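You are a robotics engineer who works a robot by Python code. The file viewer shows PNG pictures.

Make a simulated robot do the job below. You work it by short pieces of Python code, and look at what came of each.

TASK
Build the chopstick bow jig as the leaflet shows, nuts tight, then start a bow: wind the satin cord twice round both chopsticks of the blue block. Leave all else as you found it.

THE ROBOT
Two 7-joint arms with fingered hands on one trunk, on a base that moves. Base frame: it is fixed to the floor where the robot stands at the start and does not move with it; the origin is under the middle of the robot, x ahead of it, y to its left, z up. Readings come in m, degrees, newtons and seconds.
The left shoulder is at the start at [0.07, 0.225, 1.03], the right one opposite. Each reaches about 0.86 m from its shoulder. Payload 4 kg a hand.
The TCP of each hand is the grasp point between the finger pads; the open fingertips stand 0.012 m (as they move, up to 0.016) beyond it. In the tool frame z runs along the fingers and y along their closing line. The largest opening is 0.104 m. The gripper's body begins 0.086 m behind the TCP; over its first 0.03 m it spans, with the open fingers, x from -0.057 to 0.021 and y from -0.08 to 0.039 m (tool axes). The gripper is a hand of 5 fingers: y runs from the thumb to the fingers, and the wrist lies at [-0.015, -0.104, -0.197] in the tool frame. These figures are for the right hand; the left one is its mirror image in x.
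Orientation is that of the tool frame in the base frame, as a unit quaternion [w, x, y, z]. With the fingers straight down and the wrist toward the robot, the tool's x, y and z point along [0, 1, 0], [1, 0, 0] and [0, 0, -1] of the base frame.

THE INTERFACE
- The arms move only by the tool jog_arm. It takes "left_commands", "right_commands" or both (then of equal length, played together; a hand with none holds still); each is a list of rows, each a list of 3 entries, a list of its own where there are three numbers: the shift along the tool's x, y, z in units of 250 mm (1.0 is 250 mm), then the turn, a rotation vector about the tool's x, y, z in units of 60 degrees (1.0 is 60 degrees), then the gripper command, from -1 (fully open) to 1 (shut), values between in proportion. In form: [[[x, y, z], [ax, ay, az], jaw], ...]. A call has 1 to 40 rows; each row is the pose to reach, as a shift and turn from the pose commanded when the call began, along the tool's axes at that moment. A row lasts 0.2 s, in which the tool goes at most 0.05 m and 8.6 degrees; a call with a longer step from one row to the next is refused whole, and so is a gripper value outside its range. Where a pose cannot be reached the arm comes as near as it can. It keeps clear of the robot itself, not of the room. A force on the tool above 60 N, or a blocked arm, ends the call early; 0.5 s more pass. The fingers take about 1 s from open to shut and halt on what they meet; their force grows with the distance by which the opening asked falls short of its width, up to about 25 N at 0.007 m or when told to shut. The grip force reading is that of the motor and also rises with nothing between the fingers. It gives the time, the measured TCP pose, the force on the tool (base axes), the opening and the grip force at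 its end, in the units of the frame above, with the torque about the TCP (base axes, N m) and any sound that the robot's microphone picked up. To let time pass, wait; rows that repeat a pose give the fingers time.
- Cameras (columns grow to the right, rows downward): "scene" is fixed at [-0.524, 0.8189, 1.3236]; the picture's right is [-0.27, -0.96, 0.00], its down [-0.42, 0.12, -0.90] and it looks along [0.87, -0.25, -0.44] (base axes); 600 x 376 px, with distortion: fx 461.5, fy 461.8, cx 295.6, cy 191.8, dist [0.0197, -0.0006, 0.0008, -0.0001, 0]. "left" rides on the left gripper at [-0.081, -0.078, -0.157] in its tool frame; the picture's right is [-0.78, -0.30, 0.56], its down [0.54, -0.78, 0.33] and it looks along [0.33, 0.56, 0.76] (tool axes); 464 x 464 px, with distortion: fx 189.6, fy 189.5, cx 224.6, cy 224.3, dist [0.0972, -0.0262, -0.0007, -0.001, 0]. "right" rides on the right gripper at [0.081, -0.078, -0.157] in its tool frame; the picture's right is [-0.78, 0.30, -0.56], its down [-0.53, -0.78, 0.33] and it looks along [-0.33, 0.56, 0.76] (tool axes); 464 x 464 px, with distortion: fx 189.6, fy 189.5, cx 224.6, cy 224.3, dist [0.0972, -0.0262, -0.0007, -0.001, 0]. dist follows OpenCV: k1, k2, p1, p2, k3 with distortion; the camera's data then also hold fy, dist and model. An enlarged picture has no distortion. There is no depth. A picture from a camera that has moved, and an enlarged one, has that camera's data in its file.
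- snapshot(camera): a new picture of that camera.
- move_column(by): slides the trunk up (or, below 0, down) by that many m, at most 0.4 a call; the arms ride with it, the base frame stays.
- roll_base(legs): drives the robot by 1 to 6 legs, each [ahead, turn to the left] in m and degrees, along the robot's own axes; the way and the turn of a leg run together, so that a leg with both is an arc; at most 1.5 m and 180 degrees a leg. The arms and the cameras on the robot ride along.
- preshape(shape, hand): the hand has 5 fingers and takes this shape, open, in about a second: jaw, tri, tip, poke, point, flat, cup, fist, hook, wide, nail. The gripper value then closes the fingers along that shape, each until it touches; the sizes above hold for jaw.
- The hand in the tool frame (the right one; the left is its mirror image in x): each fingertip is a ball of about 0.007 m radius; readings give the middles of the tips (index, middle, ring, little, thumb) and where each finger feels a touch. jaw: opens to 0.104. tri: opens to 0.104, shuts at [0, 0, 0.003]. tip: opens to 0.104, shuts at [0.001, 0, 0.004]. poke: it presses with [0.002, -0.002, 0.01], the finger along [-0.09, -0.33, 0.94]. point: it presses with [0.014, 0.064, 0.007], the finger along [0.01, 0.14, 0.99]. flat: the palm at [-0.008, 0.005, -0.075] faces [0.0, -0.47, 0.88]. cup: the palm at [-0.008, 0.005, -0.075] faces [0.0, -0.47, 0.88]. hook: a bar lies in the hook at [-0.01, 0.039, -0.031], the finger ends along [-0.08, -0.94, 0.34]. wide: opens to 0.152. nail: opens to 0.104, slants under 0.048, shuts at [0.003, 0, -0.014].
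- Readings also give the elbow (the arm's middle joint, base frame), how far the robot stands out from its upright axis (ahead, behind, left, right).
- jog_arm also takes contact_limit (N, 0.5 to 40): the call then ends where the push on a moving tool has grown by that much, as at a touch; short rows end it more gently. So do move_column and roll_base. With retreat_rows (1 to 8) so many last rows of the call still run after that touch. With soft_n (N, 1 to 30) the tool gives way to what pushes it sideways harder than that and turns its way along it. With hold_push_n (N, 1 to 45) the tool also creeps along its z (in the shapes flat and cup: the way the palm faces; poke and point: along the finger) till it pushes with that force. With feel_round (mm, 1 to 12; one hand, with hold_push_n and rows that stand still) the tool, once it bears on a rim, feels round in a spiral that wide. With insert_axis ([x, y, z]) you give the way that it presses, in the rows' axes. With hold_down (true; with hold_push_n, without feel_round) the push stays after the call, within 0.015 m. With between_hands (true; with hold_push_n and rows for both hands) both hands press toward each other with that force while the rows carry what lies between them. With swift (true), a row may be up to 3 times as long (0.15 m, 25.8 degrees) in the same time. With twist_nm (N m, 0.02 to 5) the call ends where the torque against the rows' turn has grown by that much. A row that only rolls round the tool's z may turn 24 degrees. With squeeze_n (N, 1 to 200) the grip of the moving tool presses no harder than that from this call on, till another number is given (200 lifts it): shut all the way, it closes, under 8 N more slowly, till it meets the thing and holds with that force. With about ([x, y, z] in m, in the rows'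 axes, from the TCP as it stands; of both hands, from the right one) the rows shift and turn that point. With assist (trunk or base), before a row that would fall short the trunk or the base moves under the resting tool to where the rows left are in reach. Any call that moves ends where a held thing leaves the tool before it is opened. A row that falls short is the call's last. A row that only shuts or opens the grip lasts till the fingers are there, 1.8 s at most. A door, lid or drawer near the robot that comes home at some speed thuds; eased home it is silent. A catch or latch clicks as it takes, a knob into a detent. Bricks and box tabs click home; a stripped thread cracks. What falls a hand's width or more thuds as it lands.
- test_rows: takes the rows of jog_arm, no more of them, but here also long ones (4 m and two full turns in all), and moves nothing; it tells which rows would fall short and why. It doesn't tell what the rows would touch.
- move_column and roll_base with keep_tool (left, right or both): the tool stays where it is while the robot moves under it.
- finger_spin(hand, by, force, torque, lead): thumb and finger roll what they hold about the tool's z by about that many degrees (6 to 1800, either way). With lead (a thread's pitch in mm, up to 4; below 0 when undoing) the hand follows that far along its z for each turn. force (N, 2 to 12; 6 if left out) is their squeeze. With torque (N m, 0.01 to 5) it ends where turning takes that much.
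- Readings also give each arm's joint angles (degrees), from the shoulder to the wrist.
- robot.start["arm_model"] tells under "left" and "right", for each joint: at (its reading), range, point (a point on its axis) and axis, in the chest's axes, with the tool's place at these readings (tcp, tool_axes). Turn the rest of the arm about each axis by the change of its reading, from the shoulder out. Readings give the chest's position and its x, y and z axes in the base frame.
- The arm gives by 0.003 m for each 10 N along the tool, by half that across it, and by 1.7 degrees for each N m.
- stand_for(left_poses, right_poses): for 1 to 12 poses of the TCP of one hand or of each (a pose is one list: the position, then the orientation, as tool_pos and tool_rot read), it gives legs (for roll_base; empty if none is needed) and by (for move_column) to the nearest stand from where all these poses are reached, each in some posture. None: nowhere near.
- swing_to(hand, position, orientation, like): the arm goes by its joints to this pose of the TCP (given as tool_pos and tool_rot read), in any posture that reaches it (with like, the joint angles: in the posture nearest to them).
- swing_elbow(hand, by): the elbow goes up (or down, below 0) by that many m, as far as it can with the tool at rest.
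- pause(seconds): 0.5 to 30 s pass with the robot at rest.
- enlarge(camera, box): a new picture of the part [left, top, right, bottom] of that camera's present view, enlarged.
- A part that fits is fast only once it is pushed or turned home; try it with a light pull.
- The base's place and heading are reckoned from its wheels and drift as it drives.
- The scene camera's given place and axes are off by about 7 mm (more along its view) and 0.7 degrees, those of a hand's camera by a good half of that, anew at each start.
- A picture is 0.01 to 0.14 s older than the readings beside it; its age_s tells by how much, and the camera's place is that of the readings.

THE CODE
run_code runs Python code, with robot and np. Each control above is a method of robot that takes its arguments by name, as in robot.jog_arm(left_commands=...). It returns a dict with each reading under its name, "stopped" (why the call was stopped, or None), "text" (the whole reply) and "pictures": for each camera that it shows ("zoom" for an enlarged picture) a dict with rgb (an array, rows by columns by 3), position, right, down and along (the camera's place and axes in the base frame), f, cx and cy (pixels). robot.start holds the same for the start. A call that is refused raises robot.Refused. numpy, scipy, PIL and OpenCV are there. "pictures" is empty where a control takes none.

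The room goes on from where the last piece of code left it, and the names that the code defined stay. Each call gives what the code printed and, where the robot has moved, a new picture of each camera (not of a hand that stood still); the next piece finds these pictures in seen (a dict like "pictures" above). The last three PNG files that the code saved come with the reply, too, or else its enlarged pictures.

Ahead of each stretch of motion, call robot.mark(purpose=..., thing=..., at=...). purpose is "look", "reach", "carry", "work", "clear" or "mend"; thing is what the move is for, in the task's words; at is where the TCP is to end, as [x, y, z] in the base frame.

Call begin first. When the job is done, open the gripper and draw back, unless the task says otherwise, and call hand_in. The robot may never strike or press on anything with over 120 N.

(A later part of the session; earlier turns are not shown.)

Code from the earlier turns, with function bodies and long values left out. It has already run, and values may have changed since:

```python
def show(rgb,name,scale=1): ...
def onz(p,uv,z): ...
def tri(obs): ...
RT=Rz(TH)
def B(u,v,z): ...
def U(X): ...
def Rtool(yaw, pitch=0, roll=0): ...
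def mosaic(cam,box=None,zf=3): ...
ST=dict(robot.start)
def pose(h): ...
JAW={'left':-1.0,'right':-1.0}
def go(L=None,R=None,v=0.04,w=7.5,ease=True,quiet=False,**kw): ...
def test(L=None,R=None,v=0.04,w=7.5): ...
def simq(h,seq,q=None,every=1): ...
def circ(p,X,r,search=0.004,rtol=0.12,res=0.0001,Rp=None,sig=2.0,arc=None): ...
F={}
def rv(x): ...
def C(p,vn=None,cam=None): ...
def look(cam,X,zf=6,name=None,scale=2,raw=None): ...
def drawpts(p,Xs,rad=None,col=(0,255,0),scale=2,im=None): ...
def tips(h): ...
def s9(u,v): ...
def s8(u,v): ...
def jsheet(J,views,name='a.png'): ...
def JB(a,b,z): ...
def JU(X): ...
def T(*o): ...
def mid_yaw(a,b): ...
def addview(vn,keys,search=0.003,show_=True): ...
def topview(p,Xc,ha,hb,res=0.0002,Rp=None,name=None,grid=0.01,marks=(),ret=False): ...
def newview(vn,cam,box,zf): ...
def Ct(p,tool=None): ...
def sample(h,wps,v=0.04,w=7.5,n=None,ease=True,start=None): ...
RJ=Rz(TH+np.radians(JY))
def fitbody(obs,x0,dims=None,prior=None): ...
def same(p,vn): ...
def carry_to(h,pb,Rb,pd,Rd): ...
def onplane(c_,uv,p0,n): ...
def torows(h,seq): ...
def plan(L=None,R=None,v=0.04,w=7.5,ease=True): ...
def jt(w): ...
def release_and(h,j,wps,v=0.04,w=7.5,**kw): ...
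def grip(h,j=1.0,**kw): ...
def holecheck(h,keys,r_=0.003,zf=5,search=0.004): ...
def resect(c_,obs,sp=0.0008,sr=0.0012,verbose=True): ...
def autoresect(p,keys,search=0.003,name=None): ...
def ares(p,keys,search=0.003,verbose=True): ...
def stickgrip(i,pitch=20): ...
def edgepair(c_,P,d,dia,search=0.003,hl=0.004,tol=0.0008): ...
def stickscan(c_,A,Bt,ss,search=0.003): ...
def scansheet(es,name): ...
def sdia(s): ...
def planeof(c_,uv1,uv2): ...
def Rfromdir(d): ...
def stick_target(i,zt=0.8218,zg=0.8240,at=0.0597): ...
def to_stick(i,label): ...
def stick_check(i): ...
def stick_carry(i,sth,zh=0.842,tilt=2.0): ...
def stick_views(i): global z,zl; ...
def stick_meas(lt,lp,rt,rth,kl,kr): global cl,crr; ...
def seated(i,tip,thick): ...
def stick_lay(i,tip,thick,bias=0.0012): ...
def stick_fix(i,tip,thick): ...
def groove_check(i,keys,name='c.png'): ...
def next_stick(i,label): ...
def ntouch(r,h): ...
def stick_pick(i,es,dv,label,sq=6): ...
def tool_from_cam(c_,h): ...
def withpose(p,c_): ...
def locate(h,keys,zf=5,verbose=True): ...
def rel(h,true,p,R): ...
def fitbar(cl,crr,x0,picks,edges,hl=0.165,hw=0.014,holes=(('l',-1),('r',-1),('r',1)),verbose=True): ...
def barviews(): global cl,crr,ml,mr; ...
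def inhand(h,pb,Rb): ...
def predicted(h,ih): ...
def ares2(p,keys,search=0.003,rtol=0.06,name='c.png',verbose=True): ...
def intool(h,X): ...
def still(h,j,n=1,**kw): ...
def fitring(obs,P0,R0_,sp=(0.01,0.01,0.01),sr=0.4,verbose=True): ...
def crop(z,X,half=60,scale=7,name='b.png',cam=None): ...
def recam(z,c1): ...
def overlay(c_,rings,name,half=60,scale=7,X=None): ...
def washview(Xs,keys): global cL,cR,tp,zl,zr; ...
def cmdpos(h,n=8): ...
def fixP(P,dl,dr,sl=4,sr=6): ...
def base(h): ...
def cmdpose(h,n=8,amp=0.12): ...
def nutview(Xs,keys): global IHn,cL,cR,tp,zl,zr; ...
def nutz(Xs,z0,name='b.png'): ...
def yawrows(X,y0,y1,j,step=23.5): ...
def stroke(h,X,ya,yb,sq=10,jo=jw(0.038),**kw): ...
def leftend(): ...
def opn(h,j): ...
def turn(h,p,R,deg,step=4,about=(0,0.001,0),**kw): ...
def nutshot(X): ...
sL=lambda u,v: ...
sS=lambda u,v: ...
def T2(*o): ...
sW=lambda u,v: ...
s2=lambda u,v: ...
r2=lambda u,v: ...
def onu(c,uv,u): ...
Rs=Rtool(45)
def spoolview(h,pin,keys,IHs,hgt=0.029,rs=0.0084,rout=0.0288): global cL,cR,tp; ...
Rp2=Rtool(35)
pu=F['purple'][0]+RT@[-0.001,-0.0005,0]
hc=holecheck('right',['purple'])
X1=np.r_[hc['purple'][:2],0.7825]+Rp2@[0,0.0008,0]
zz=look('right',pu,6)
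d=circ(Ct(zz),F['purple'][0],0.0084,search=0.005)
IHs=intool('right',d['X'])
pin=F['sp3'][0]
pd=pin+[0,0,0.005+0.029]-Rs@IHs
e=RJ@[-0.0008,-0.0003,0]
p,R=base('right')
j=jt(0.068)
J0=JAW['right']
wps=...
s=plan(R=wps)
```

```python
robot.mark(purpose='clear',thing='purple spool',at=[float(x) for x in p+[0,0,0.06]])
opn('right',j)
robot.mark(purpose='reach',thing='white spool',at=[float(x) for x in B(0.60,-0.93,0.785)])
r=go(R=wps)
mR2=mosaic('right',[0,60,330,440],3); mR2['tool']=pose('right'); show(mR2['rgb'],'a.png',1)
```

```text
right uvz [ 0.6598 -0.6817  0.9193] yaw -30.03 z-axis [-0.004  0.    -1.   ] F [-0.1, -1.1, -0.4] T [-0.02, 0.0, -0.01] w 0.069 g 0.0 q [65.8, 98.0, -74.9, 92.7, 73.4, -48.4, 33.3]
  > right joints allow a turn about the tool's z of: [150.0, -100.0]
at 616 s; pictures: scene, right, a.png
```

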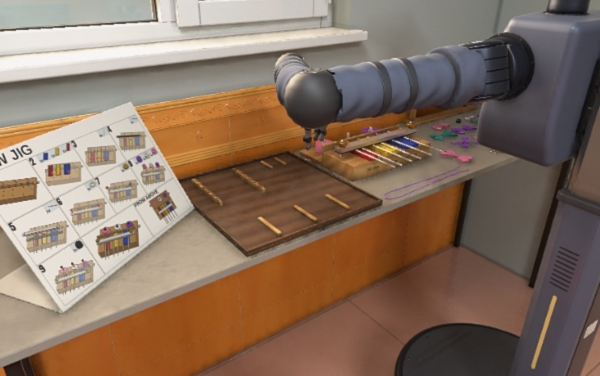

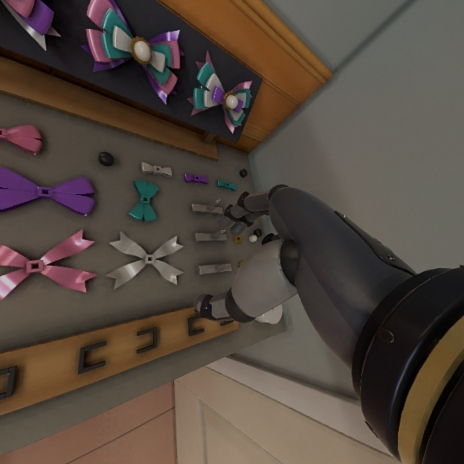

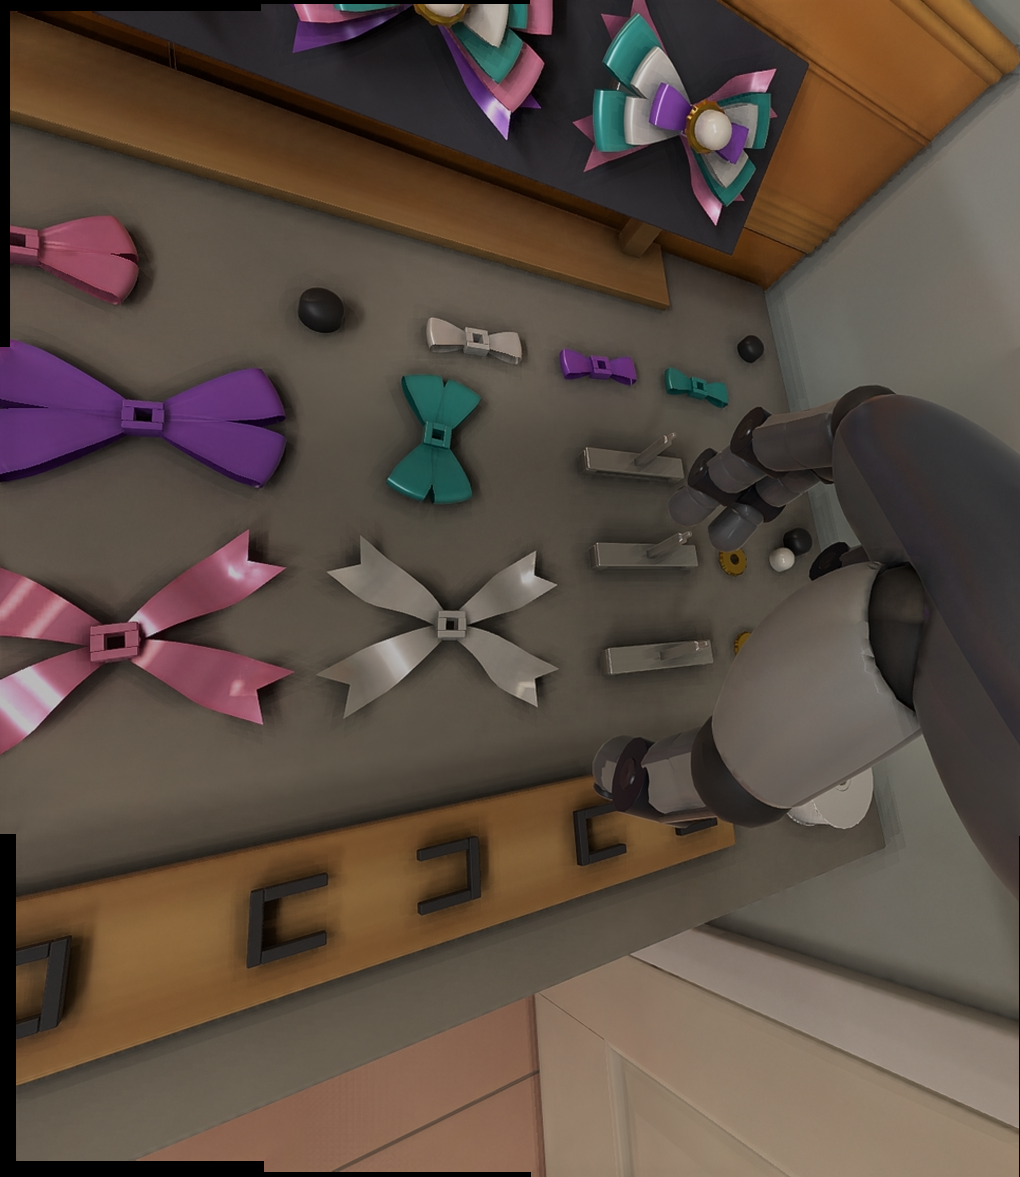

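```python
c2=Ct(mR2)
im=topview(c2,B(0.74,-0.80,0.765),0.26,0.24,0.0005,name='a.png',grid=0.02)
for nm,uv,z_ in [('cap1',(322,310),0.768),('cap2',(750,348),0.768),('cap3',(797,542),0.768),('pearl',(782,559),0.767),('white',(843,783),0.79),('corner back',(766,289),0.761),('corner front',(886,846),0.761),('gold',(733,562),0.764),('jigend',(735,843),0.775)]: print(nm,U(onz(c2,uv,z_)))
z=look('right',B(0.75,-0.94,0.77),6,'b.png',2); z=look('right',B(0.60,-0.95,0.78),6,'c.png',2)
```

```text
cap1 [ 0.8498 -0.5936  0.768 ]
cap2 [ 0.9051 -0.8893  0.768 ]
cap3 [ 0.742  -0.9002  0.768 ]
pearl [ 0.7288 -0.8827  0.767 ]
white [ 0.5813 -0.8763  0.79  ]
corner back [ 0.9813 -0.9302  0.761 ]
corner front [ 0.5316 -0.9364  0.761 ]
gold [ 0.7262 -0.8395  0.764 ]
jigend [ 0.5635 -0.7999  0.775 ]
at 616 s; pictures: a.png, b.png, c.png
```

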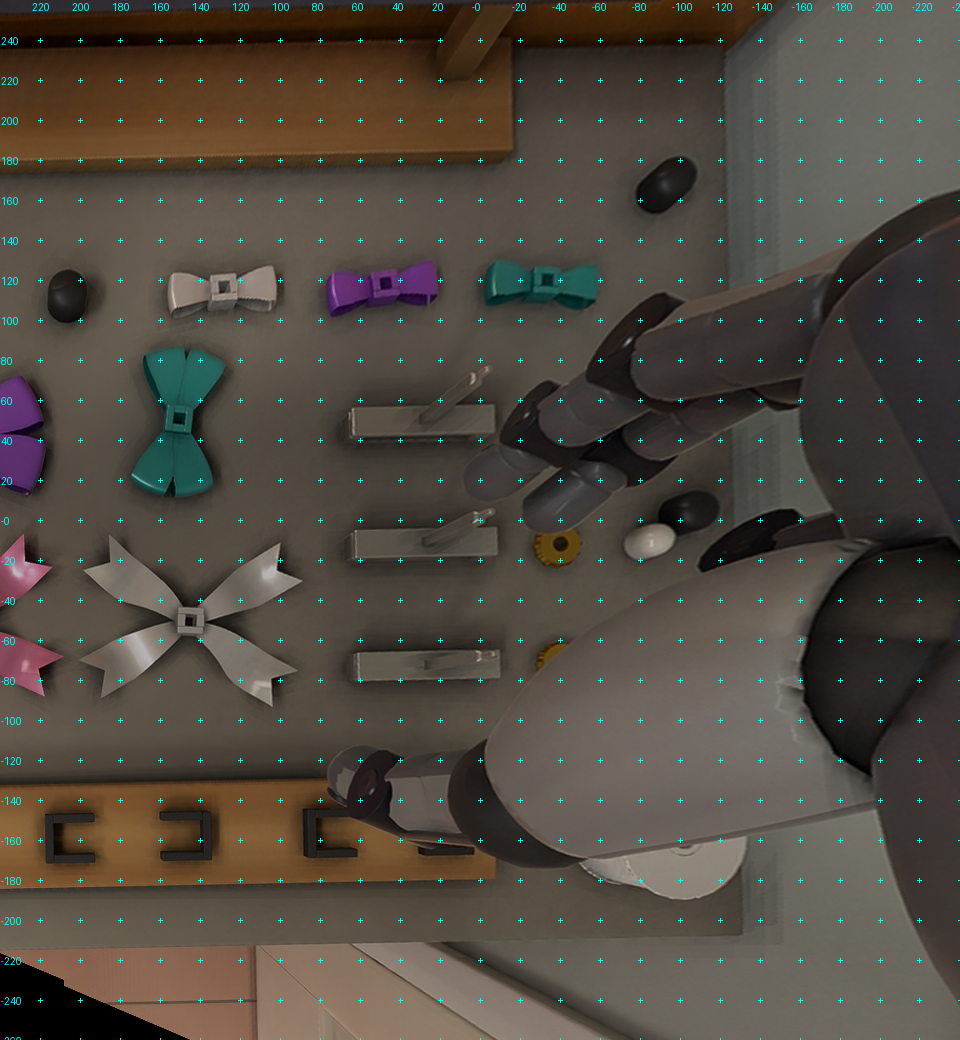

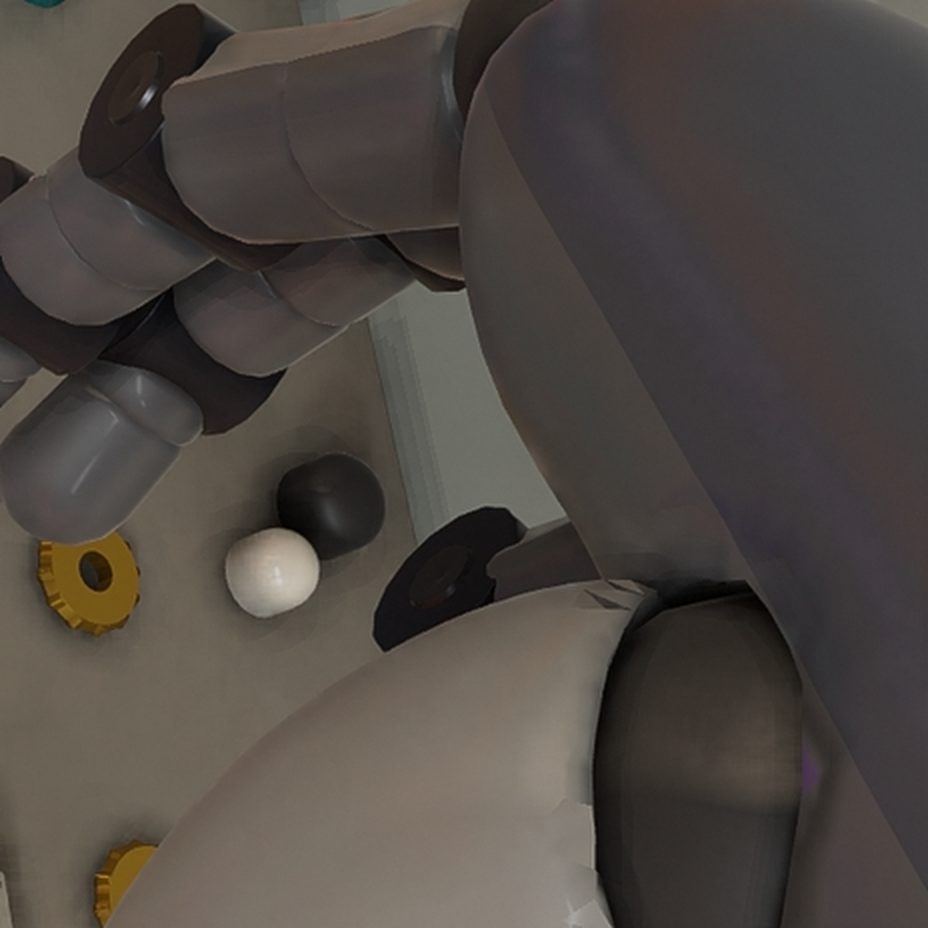

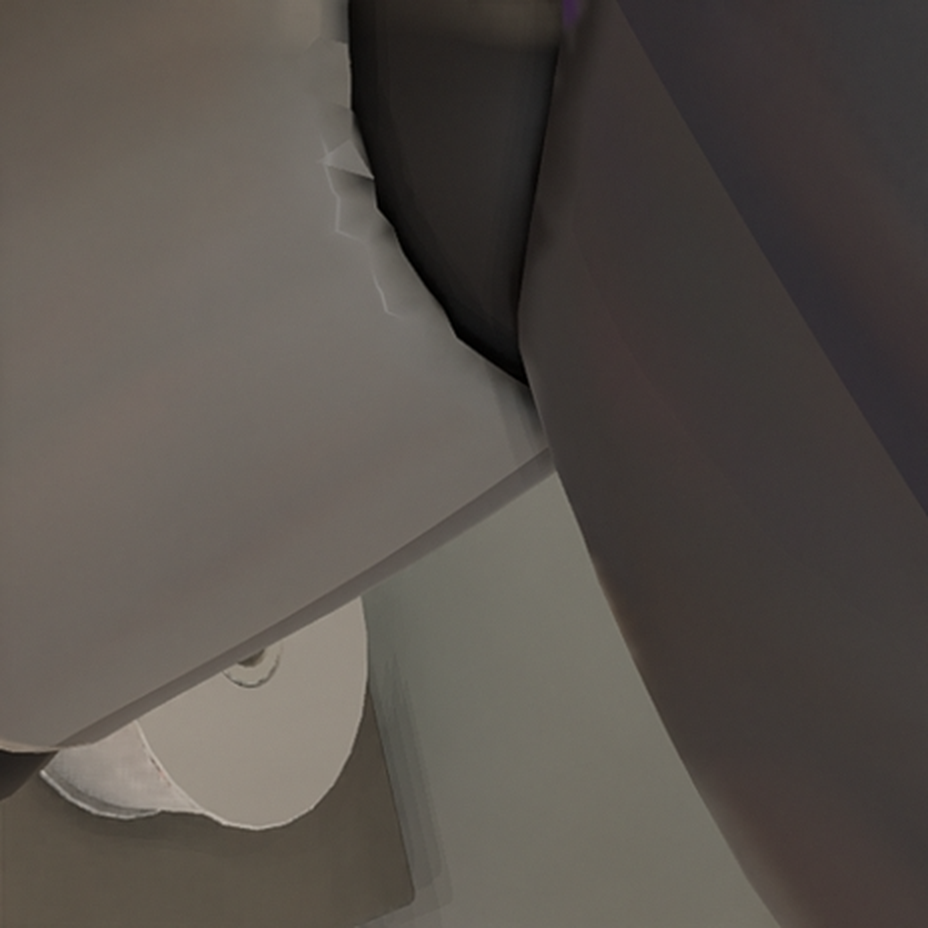

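```python
ws=B(0.581,-0.876,0.79); j=jt(0.070)
for yw in (0,-12):
    Rw=Rtool(yw,0,-20); Rw2=Rtool(45,0,-20)
    wps=[(B(0.60,-0.82,0.88),Rtool(yw-8,0,-16),j),(np.r_[ws[:2],0.84],Rw,j),(np.r_[ws[:2],0.781],Rw,j),(np.r_[ws[:2],0.85],Rw,j),(B(0.68,-0.55,0.90),Rtool(20,0,-20),j),(JB(0.125,-0.08,0.885),Rw2,j),(JB(0.135,0,0.85),Rw2,j),(JB(0.135,0,0.795),Rw2,j)]
    s=plan(R=wps); simq('right',s['right'],every=4); test(R=wps)
for u in (0.975,0.985): print(U(onu(c2,(1018,72),u)),U(onu(c2,(766,289),u)))
print('board BR',[np.round(U(onu(c2,(733,254),u)),3) for u in (0.905,0.915,0.925)],'TR',[np.round(U(onu(c2,(809,66),u)),3) for u in (0.955,0.965,0.975)],'pearl',[np.round(U(onu(c2,(712,129),u)),3) for u in (0.89,0.90,0.91)])
```

```text
0 [ 65.  99. -76.  91.  75. -46.  28.] [ 0.26 -0.59  1.17]
4 [ 70.  96. -91.  64. 112. -32. -41.] [ 0.26 -0.59  1.15]
8 [  69.   89. -103.   46.  147.  -32.  -78.] [ 0.3  -0.59  1.14]
12 [ 57. 101. -81.  83. 104. -26. -38.] [ 0.25 -0.59  1.18]
16 [ 52. 100. -69. 107.  73. -33.  -5.] [ 0.26 -0.59  1.18]
20 [ 56.  82. -65. 115.  57. -50.   9.] [ 0.34 -0.59  1.12]
24 [ 62.  57. -66. 109.  49. -62.  12.] [ 0.46 -0.53  1.06]
28 [ 68.  33. -71.  91.  46. -64.   9.] [ 0.55 -0.43  1.05]
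32 [ 65.  14. -76.  72.  38. -57.  12.] [ 0.58 -0.33  1.01]
33 [ 63.  13. -77.  71.  37. -55.  12.] [ 0.58 -0.32  1.01]
34 rows: every row is in reach
right fingertips at the last pose, as now bent (base frame): [[0.86, 0.284, 0.788], [0.875, 0.278, 0.795], [0.849, 0.236, 0.855], [0.856, 0.232, 0.866], [0.83, 0.205, 0.792]]
0 [ 65.  98. -76.  91.  74. -47.  30.] [ 0.26 -0.59  1.17]
4 [ 62.  97. -84.  68.  91. -31. -12.] [ 0.27 -0.59  1.16]
8 [ 62.  91. -94.  53. 121. -25. -45.] [ 0.29 -0.59  1.14]
12 [ 58. 101. -82.  86.  88. -27. -17.] [ 0.25 -0.59  1.17]
16 [ 59.  99. -75. 107.  71. -35.  -2.] [ 0.25 -0.59  1.17]
20 [ 62.  83. -72. 115.  57. -49.  10.] [ 0.34 -0.59  1.13]
24 [ 66.  58. -72. 109.  49. -60.  15.] [ 0.46 -0.54  1.08]
28 [ 71.  33. -76.  91.  48. -61.  11.] [ 0.55 -0.43  1.06]
32 [ 67.  14. -80.  72.  40. -55.  14.] [ 0.58 -0.33  1.03]
33 [ 66.  14. -81.  71.  39. -53.  15.] [ 0.58 -0.33  1.02]
34 rows: every row is in reach
right fingertips at the last pose, as now bent (base frame): [[0.86, 0.284, 0.788], [0.875, 0.278, 0.795], [0.849, 0.236, 0.855], [0.856, 0.232, 0.866], [0.83, 0.205, 0.792]]
[ 0.975  -0.9326  0.9899] [ 0.975  -0.9238  0.7667]
[ 0.985  -0.9431  0.9875] [ 0.985  -0.934   0.7576]
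board BR [array([ 0.905, -0.809,  0.847]), array([ 0.915, -0.818,  0.838]), array([ 0.925, -0.826,  0.83 ])] TR [array([ 0.955, -0.8  ,  0.937]), array([ 0.965, -0.807,  0.933]), array([ 0.975, -0.814,  0.928])] pearl [array([ 0.89 , -0.735,  0.92 ]), array([ 0.9  , -0.741,  0.914]), array([ 0.91 , -0.748,  0.908])]
at 616 s; pictures: scene
```

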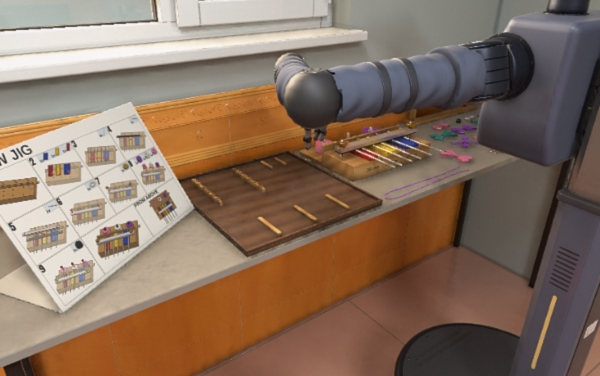

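```python
Rw=Rtool(-12,0,-20)
r=go(R=[(B(0.60,-0.82,0.875),Rtool(-20,0,-16),j),(np.r_[ws[:2],0.825],Rw,j)],v=0.03)
zz=look('right',ws,5,'a.png',2); d=circ(Ct(zz),ws,0.0084,search=0.008); print(U(d['X']),d['r'],intool('right',d['X']),U(base('right')[0]))
mR3=mosaic('right',[0,60,330,440],3); mR3['tool']=pose('right'); show(mR3['rgb'],'b.png',1)
```

```text
right uvz [ 0.5823 -0.8749  0.8255] yaw -12.18 z-axis [-0.073 -0.332 -0.94 ] F [-0.6, 0.0, -0.4] T [-0.03, -0.04, 0.03] w 0.0705 g 0.1 q [57.9, 90.6, -90.2, 52.5, 122.1, -24.4, -45.9]
  > right joints allow a turn about the tool's z of: [0.0, -30.0]
[ 0.586  -0.8736  0.79  ] 0.008729278202671279 [0.0141 0.0034 0.0327] [ 0.5807 -0.8757  0.8253]
at 618 s; pictures: scene, right, a.png, b.png
```

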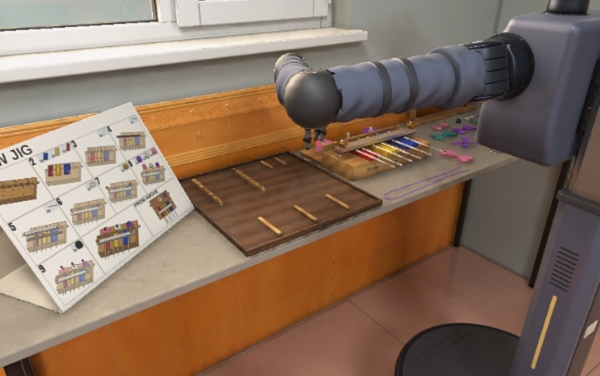

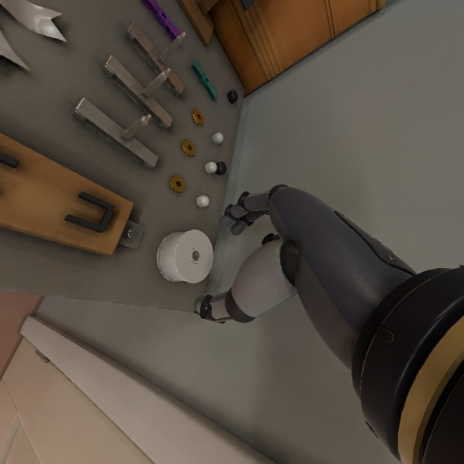

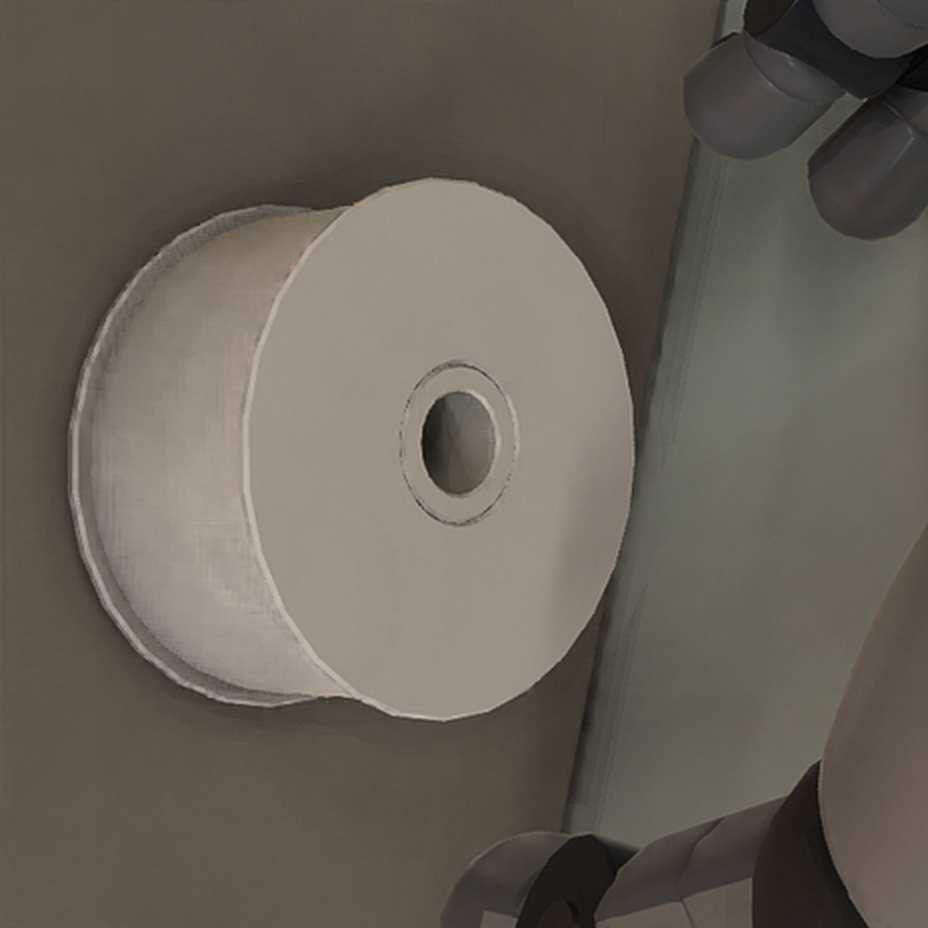

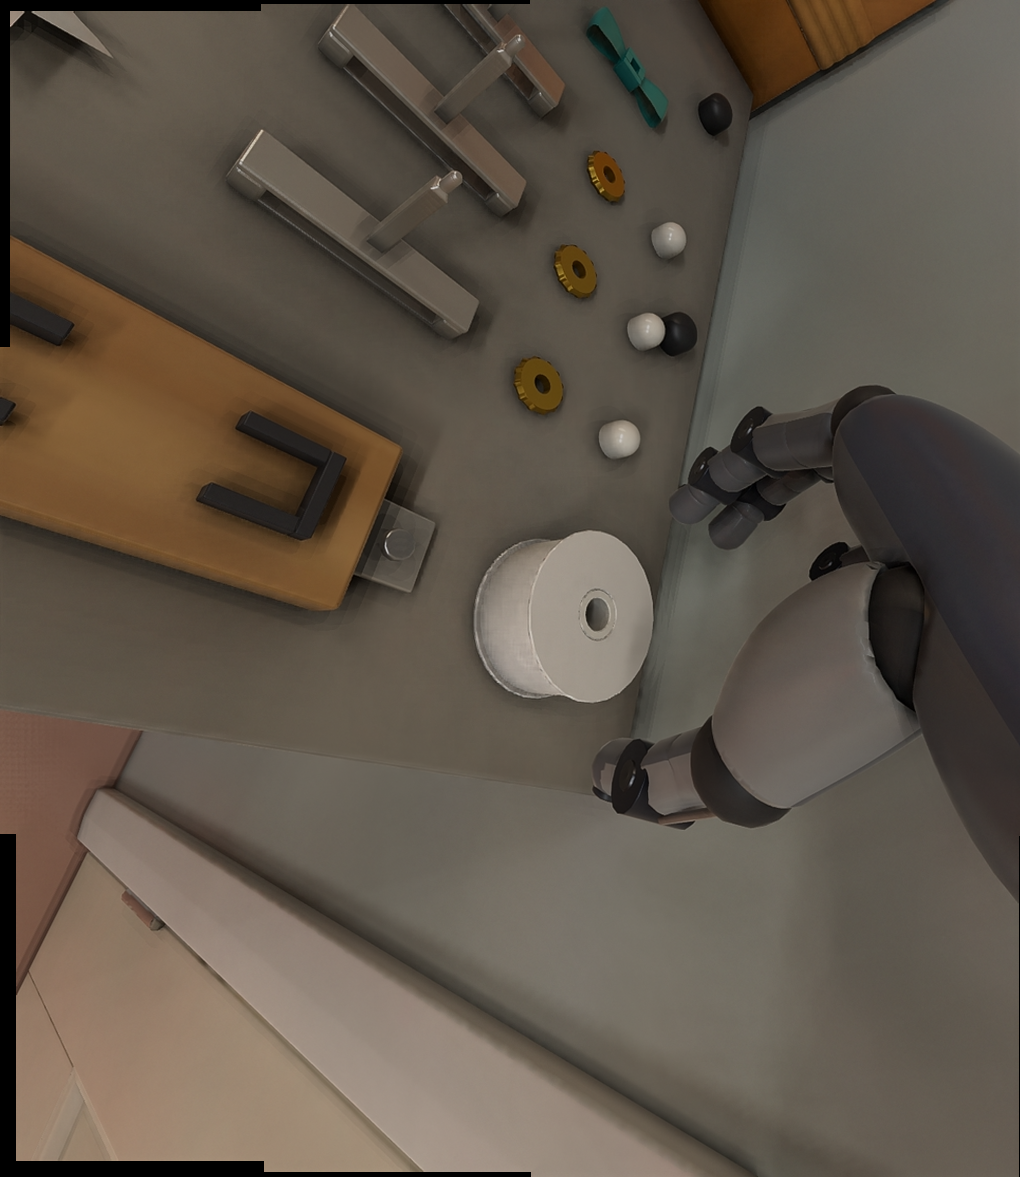

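```python
c3=Ct(mR3)
def T2(a,b):
    X,e=tri([(c2,np.array(a,float)),(c3,np.array(b,float))]); return X,e[0]
for nm,a,b in [('white',(843,783),(598,614)),('cap2',(750,348),(715,114)),('cap3',(797,542),(678,333)),('pearl',(782,559),(646,331)),('gold',(735,559),(579,269)),('corner',(766,289),(751,115)),('teal',(698,386),(630,66))]:
    X,e=T2(a,b); print(nm,U(X),round(e,4))
for nm,uv,z_ in [('pearlF',(620,439),0.768),('pearlB',(669,240),0.768),('edge1',(690,450),0.761),('edge2',(640,700),0.761),('edge3',(722,260),0.761),('floorwall',(130,760),0.0),('floorwall2',(143,733),0.0)]: print(nm,U(onz(c3,uv,z_)))
d1=circ(Ct(zz),d['X'],0.0056,search=0.002,rtol=0.1); d2=circ(Ct(zz),d['X'],0.0288,search=0.002,rtol=0.05,res=0.0002); print(U(d1['X']),d1['r'],U(d2['X']),d2['r'])
d3=circ(Ct(zz),d['X']-[0,0,0.028],0.0288,search=0.004,rtol=0.05,res=0.0002,arc=(100,220)); print(U(d3['X']),d3['r'])
```

```text
white [ 0.5831 -0.8655  0.7998] 0.0003
cap2 [ 0.9072 -0.8917  0.7656] 0.0
cap3 [ 0.7423 -0.901   0.7677] 0.0003
pearl [ 0.7289 -0.8829  0.7663] 0.0004
gold [ 0.7278 -0.8399  0.7653] 0.0005
corner [ 0.9956 -0.9441  0.7471] 0.0012
teal [ 0.8583 -0.8302  0.7658] 0.0008
pearlF [ 0.6676 -0.8823  0.768 ]
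pearlB [ 0.7861 -0.8803  0.768 ]
edge1 [ 0.695  -0.9348  0.761 ]
edge2 [ 0.5697 -0.9353  0.761 ]
edge3 [ 0.8243 -0.929   0.761 ]
floorwall [ 0.4686 -0.9586  0.    ]
floorwall2 [ 0.4975 -0.9576  0.    ]
[ 0.5861 -0.8737  0.79  ] 0.005528947653097356 [ 0.5861 -0.8736  0.79  ] 0.028809221545121354
[ 0.5859 -0.8732  0.762 ] 0.02861963682980796
at 618 s; pictures: none, as the robot has not moved
```

```python
ws=d2['X']; F['cap2']=(B(0.906,-0.8905,0.768),0.009); F['cap3']=(B(0.7423,-0.901,0.768),0.009); F['cap1']=(B(0.8498,-0.5936,0.768),0.009)
F['goldF']=(onz(c3,(542,383),0.7655),0.003); F['goldM']=(onz(c3,(579,269),0.7655),0.003); F['goldB']=(onz(c3,(610,174),0.7655),0.003)
X1=np.r_[ws[:2],0.7778]-Rw@[0,-0.001,0.0035]; X1[:2]-=0.5*(pose('right')[0]-base('right')[0])[:2]
r=go(R=[(X1+[0,0,0.03],Rw,j),(X1,Rw,j)],v=0.01,contact_limit=2.5)
zz=look('right',ws,6); d=circ(Ct(zz),ws,0.0056,search=0.005,rtol=0.05); print(intool('right',d['X']-[0,0,0.012]))
assert r['stopped'] is None
r=still('right',1,2,squeeze_n=10)
if ST['right_grasp_force']<6: r=still('right',1,3,squeeze_n=10)
assert 0.04<ST['right_width']<0.06 and ST['right_grasp_force']>6
zz=look('right',ws,4,'a.png',2); d=circ(Ct(zz),ws,0.0288,search=0.005,rtol=0.03,res=0.0002); IHs=intool('right',d['X']); IHsR=pose('right')[1].T; print(IHs,d['r'])
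```

```text
right uvz [ 0.5876 -0.8734  0.7802] yaw -12.18 z-axis [-0.073 -0.332 -0.94 ] F [-0.2, -0.7, -0.8] T [0.02, -0.01, 0.01] w 0.0705 g 0.2 q [51.5, 85.0, -91.2, 46.5, 136.2, -20.2, -56.1]
  > right joints allow a turn about the tool's z of: [0.0, -20.0]
[ 0.0003 -0.0015  0.0022]
right uvz [ 0.5876 -0.8736  0.7805] yaw -12.18 z-axis [-0.073 -0.332 -0.94 ] F [-0.4, 1.3, 0.0] T [0.01, 0.0, -0.04] w 0.0511 g 10.5 q [51.6, 85.0, -91.3, 46.6, 136.1, -20.2, -56.0]
  > left_mean force: [-0.19, 0.03, -0.19]
  > right_mean force: [0.09, 0.3, 0.2]
  > right_touch: [[0.0067, 0.0273, 0.0044], [-0.0077, 0.0274, 0.0035], -, -, [-0.0007, -0.0283, 0.0024]]
  > right joints allow a turn about the tool's z of: [0.0, -20.0]
[-0.004  -0.0006 -0.0087] 0.028899847051048005
at 622 s; pictures: scene, right, a.png
```

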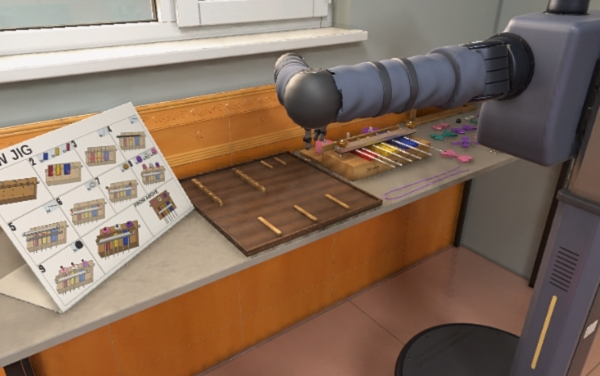

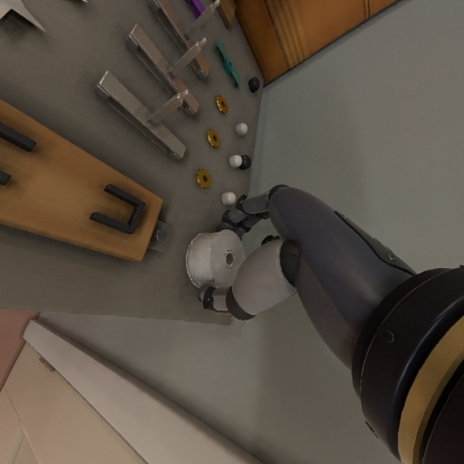

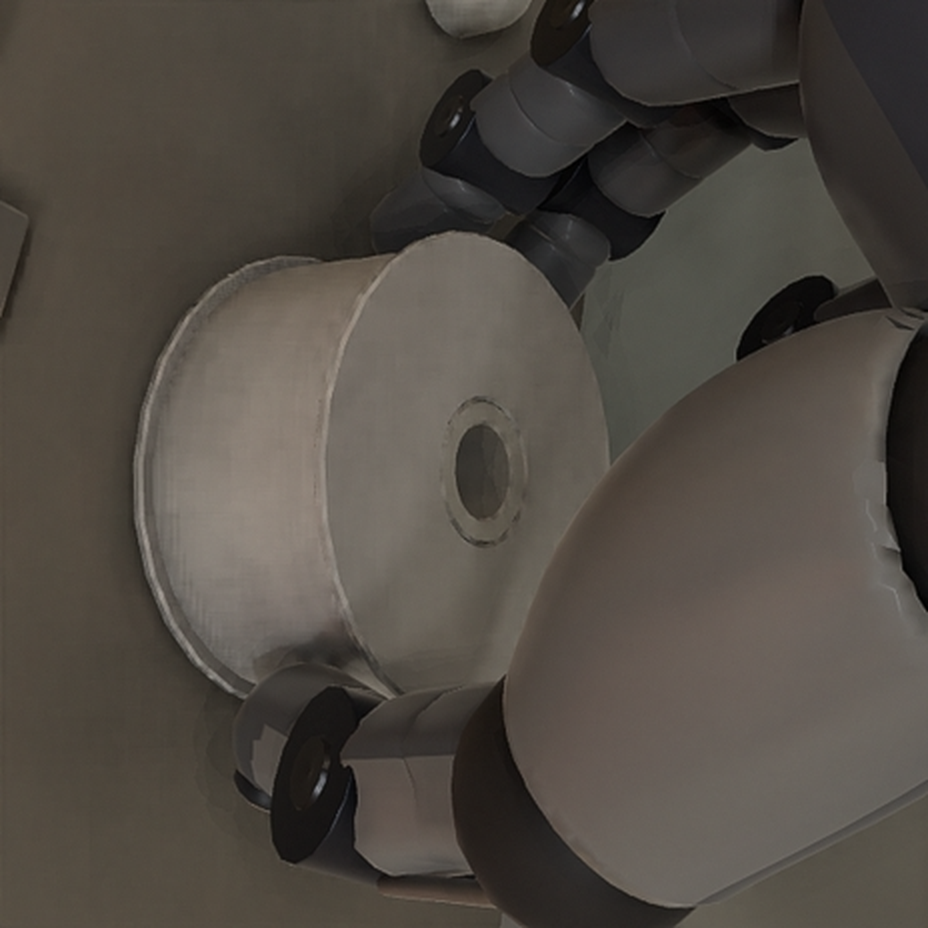

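```python
pin=F['sp2'][0]; Rw2=Rtool(50,0,-20); pd=pin+[0,0,0.005+0.029]-Rw2@IHs
robot.mark(purpose='carry',thing='white spool',at=[float(x) for x in pd-[0,0,0.048]])
p,R=base('right')
wps=[(p+[0,0,0.035],Rw,1,0.015),(B(0.60,-0.83,0.865),Rtool(-10,0,-20),1),(B(0.70,-0.52,0.90),Rtool(20,0,-20),1),(B(0.84,-0.20,0.90),Rtool(45,0,-20),1),(pd+RT@[-0.004,-0.02,0.018],Rw2,1),(pd,Rw2,1)]
test(R=wps,v=0.036)
r=go(R=wps,v=0.036)
tpl,c1l=locate('left',['rJF','yJF','bJF','sp3'],zf=6,verbose=False)
P=spoolview('right',pin,['yJB','rJB','sp1','sp3'],IHs,rs=0.0056)
```

```text
30 rows: every row is in reach
right fingertips at the last pose, as now bent (base frame): [[0.853, 0.278, 0.833], [0.869, 0.272, 0.839], [0.849, 0.238, 0.904], [0.856, 0.234, 0.913], [0.837, 0.213, 0.837]]
right uvz [ 0.8812 -0.0434  0.8404] yaw 49.85 z-axis [ 0.26  -0.216 -0.941] F [0.2, 0.1, -0.4] T [0.0, 0.02, 0.0] w 0.0502 g 10.2 q [71.9, 16.6, -83.2, 74.8, 47.1, -52.8, 10.2]
  > right_touch: [[0.0082, 0.0267, 0.0037], [-0.0072, 0.0283, 0.0032], -, -, [-0.0002, -0.0293, 0.0033]]
  > right joints allow a turn about the tool's z of: [110.0, -70.0]
resect shift [-0.76  0.07  1.1 ] [-0.03  0.03  0.11] res [ 1.1   0.28 -2.74 -3.32 -0.03  1.71  0.08 -0.28]
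top [0.1334 0.0017 0.8509] r 0.00548286199655189 in tool [-0.0033 -0.0008 -0.0089] cam [ 0.8805 -0.0428  0.8414] cmd [ 0.8818 -0.0442  0.8404]
at 629 s; pictures: scene, right, c.png, a.png, b.png
```

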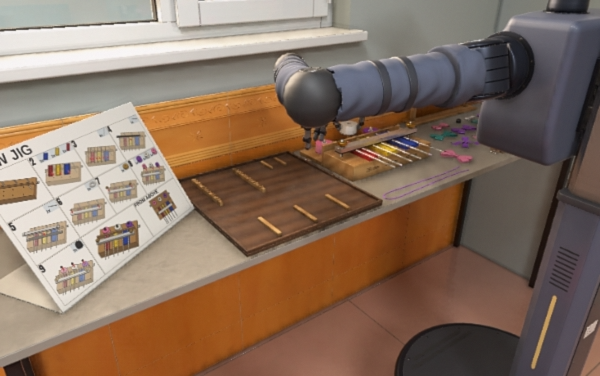

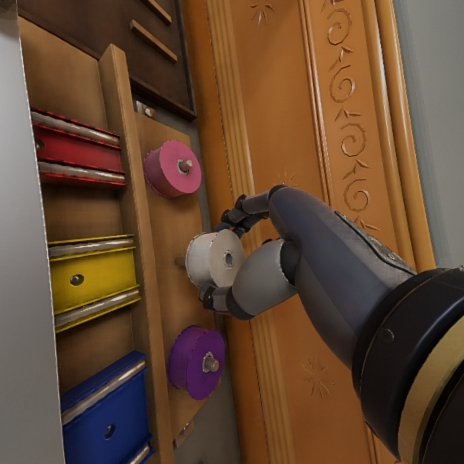

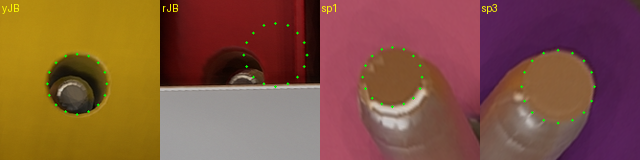

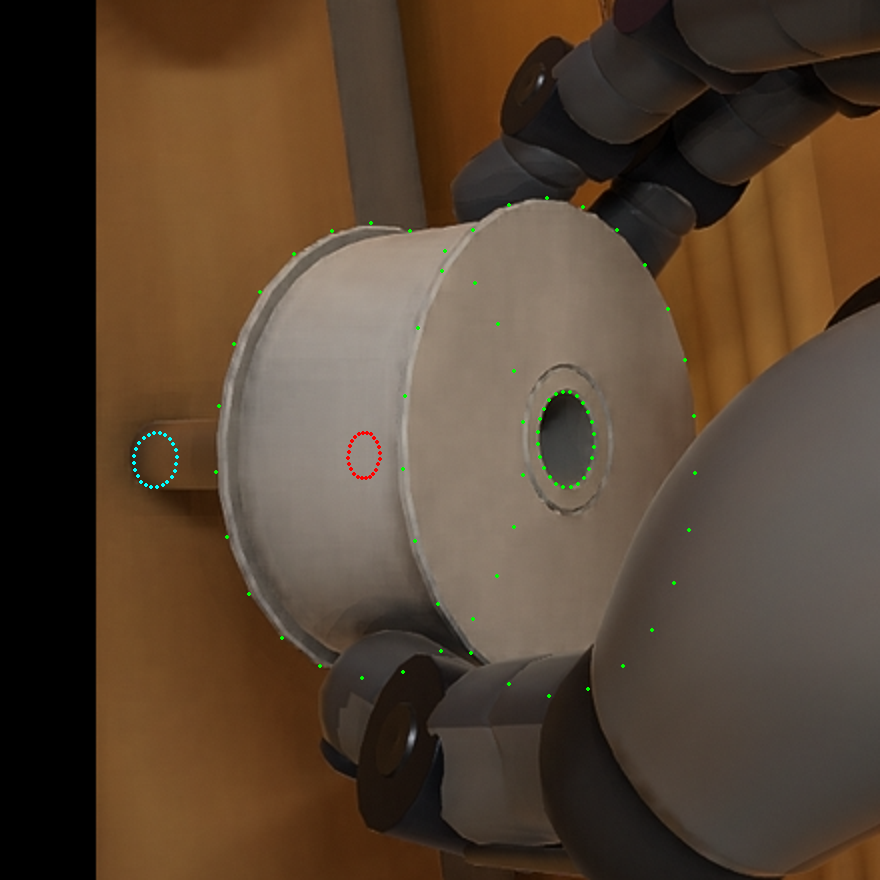

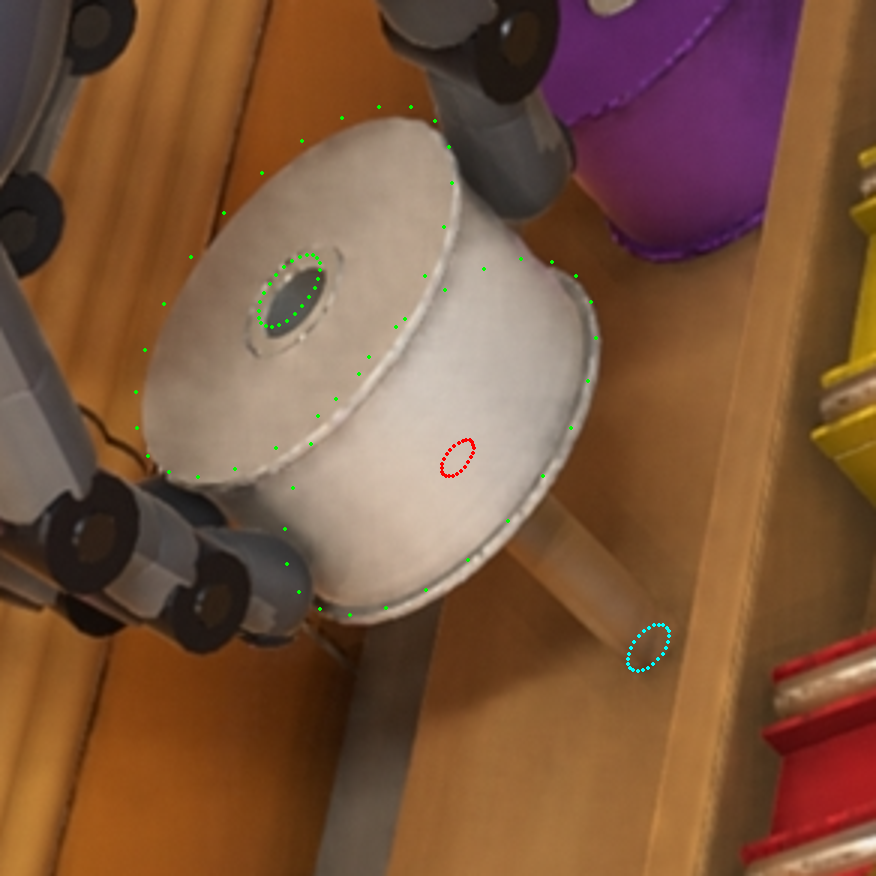

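```python
P=spoolview('right',pin,['yJB','bJB','sp1','sp3'],IHs,rs=0.0056)
```

```text
resect shift [ 0.51 -0.09 -0.32] [-0.06 -0.02  0.04] res [ 0.07 -0.08 -0.11  0.12 -0.18  0.13  0.23 -0.16]
top [0.1346 0.0008 0.8496] r 0.005488524174104558 in tool [-0.0033 -0.0008 -0.0089] cam [ 0.8817 -0.0436  0.8401] cmd [ 0.8818 -0.0442  0.8404]
at 629 s; pictures: c.png, a.png, b.png
```

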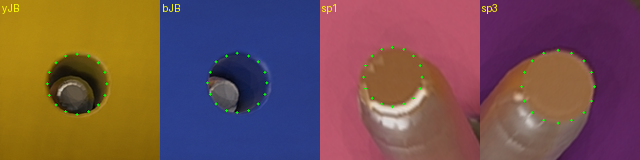

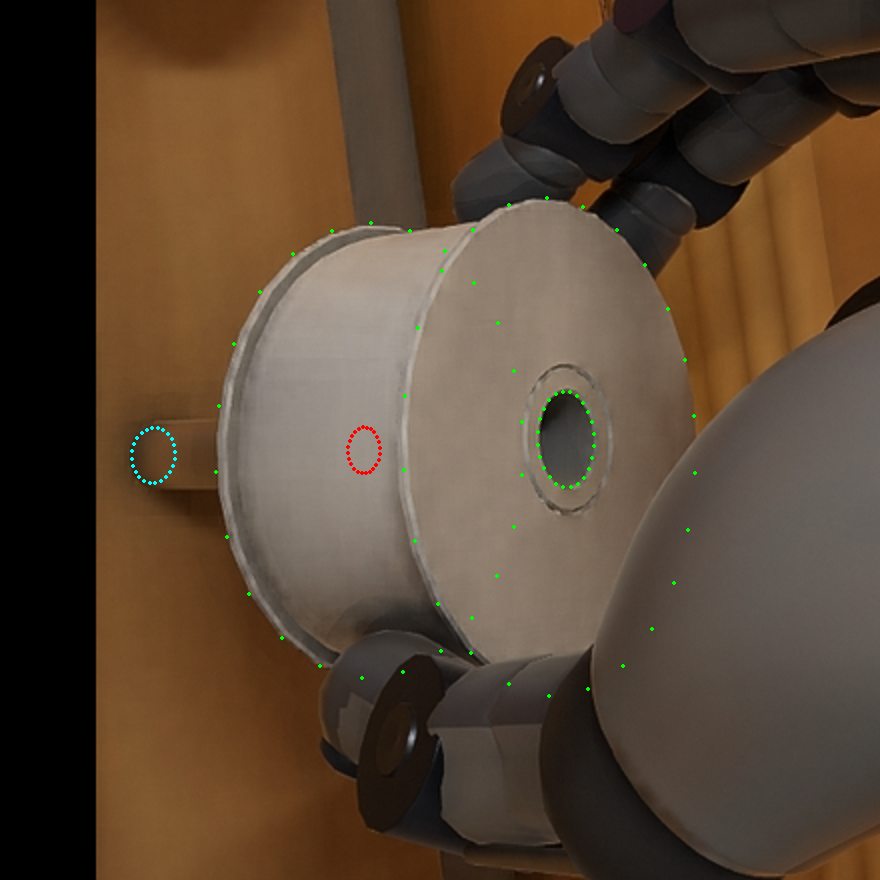

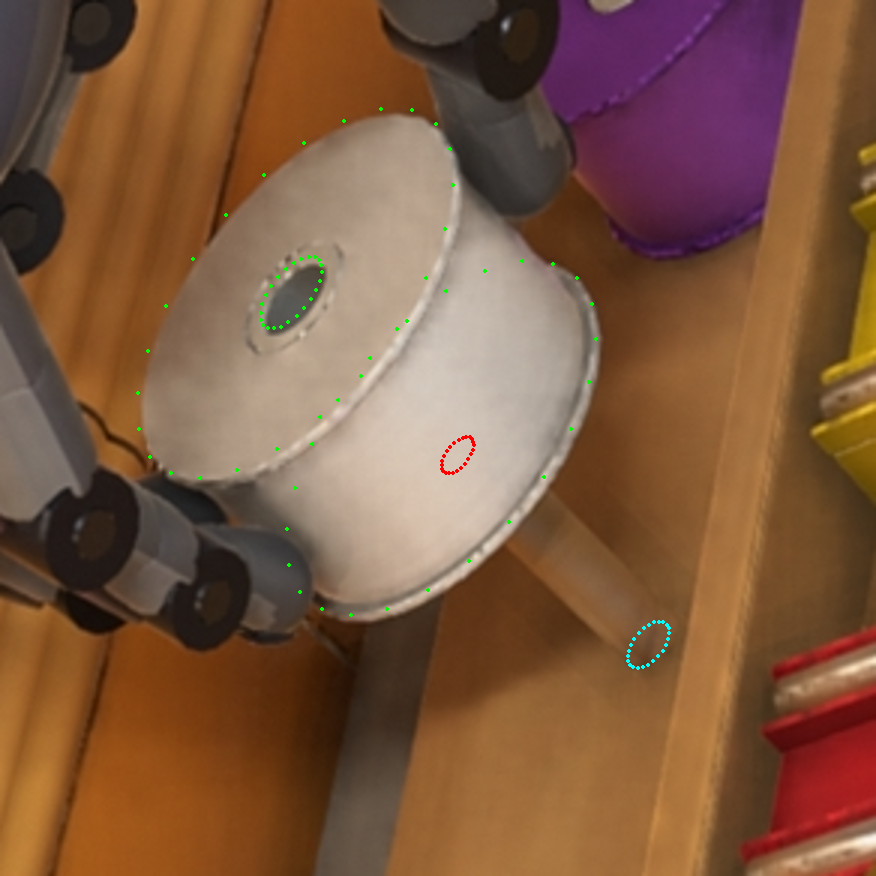

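```python
import inspect
p,R=base('right'); e=np.array([0.0003,-0.0004,0]); e=RJ@e
robot.mark(purpose='carry',thing='white spool onto the middle spool pin',at=(p+e+[0,0,-0.051]).tolist())
r=go(R=[(p+e+[0,0,-0.012],R,1,0.005),(p+e+[0,0,-0.042],R,1),(p+e+[0,0,-0.051],R,1,0.003)],v=0.008,contact_limit=3)
P=spoolview('right',pin,['yJB','bJB','sp1','sp3'],IHs,rs=0.0056)
```

```text
right uvz [ 0.8817 -0.0441  0.8362] yaw 49.85 z-axis [ 0.262 -0.217 -0.94 ] F [0.4, -0.1, 0.9] T [-0.02, -0.02, 0.02] w 0.0506 g 10.4 q [71.5, 16.4, -83.1, 74.1, 46.9, -52.3, 9.8]
  > right_touch: [[0.0073, 0.0265, 0.0041], [-0.007, 0.0272, 0.0034], -, -, [0.0003, -0.029, 0.003]]
  > right joints allow a turn about the tool's z of: [110.0, -60.0]
  > stopped in row 3 (right hand): the force on the tool changed by as much as was asked; the commanded pose now lies on the row's line, as far along as the tool got
STOPPED stopped in row 3 (right hand): the force on the tool changed by as much as was asked; the commanded pose now lies on the row's line, as far along as the tool got
resect shift [1.46 0.55 0.51] [-0.02 -0.02  0.02] res [ 0.06 -0.07 -0.09  0.12 -0.04  0.1   0.12 -0.17]
top [0.1356 0.0001 0.8463] r 0.00554529300630167 in tool [-0.0031 -0.0014 -0.009 ] cam [ 0.8833 -0.0441  0.8368] cmd [ 0.8824 -0.0448  0.8368]
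at 630 s; pictures: scene, right, c.png, a.png, b.png
```

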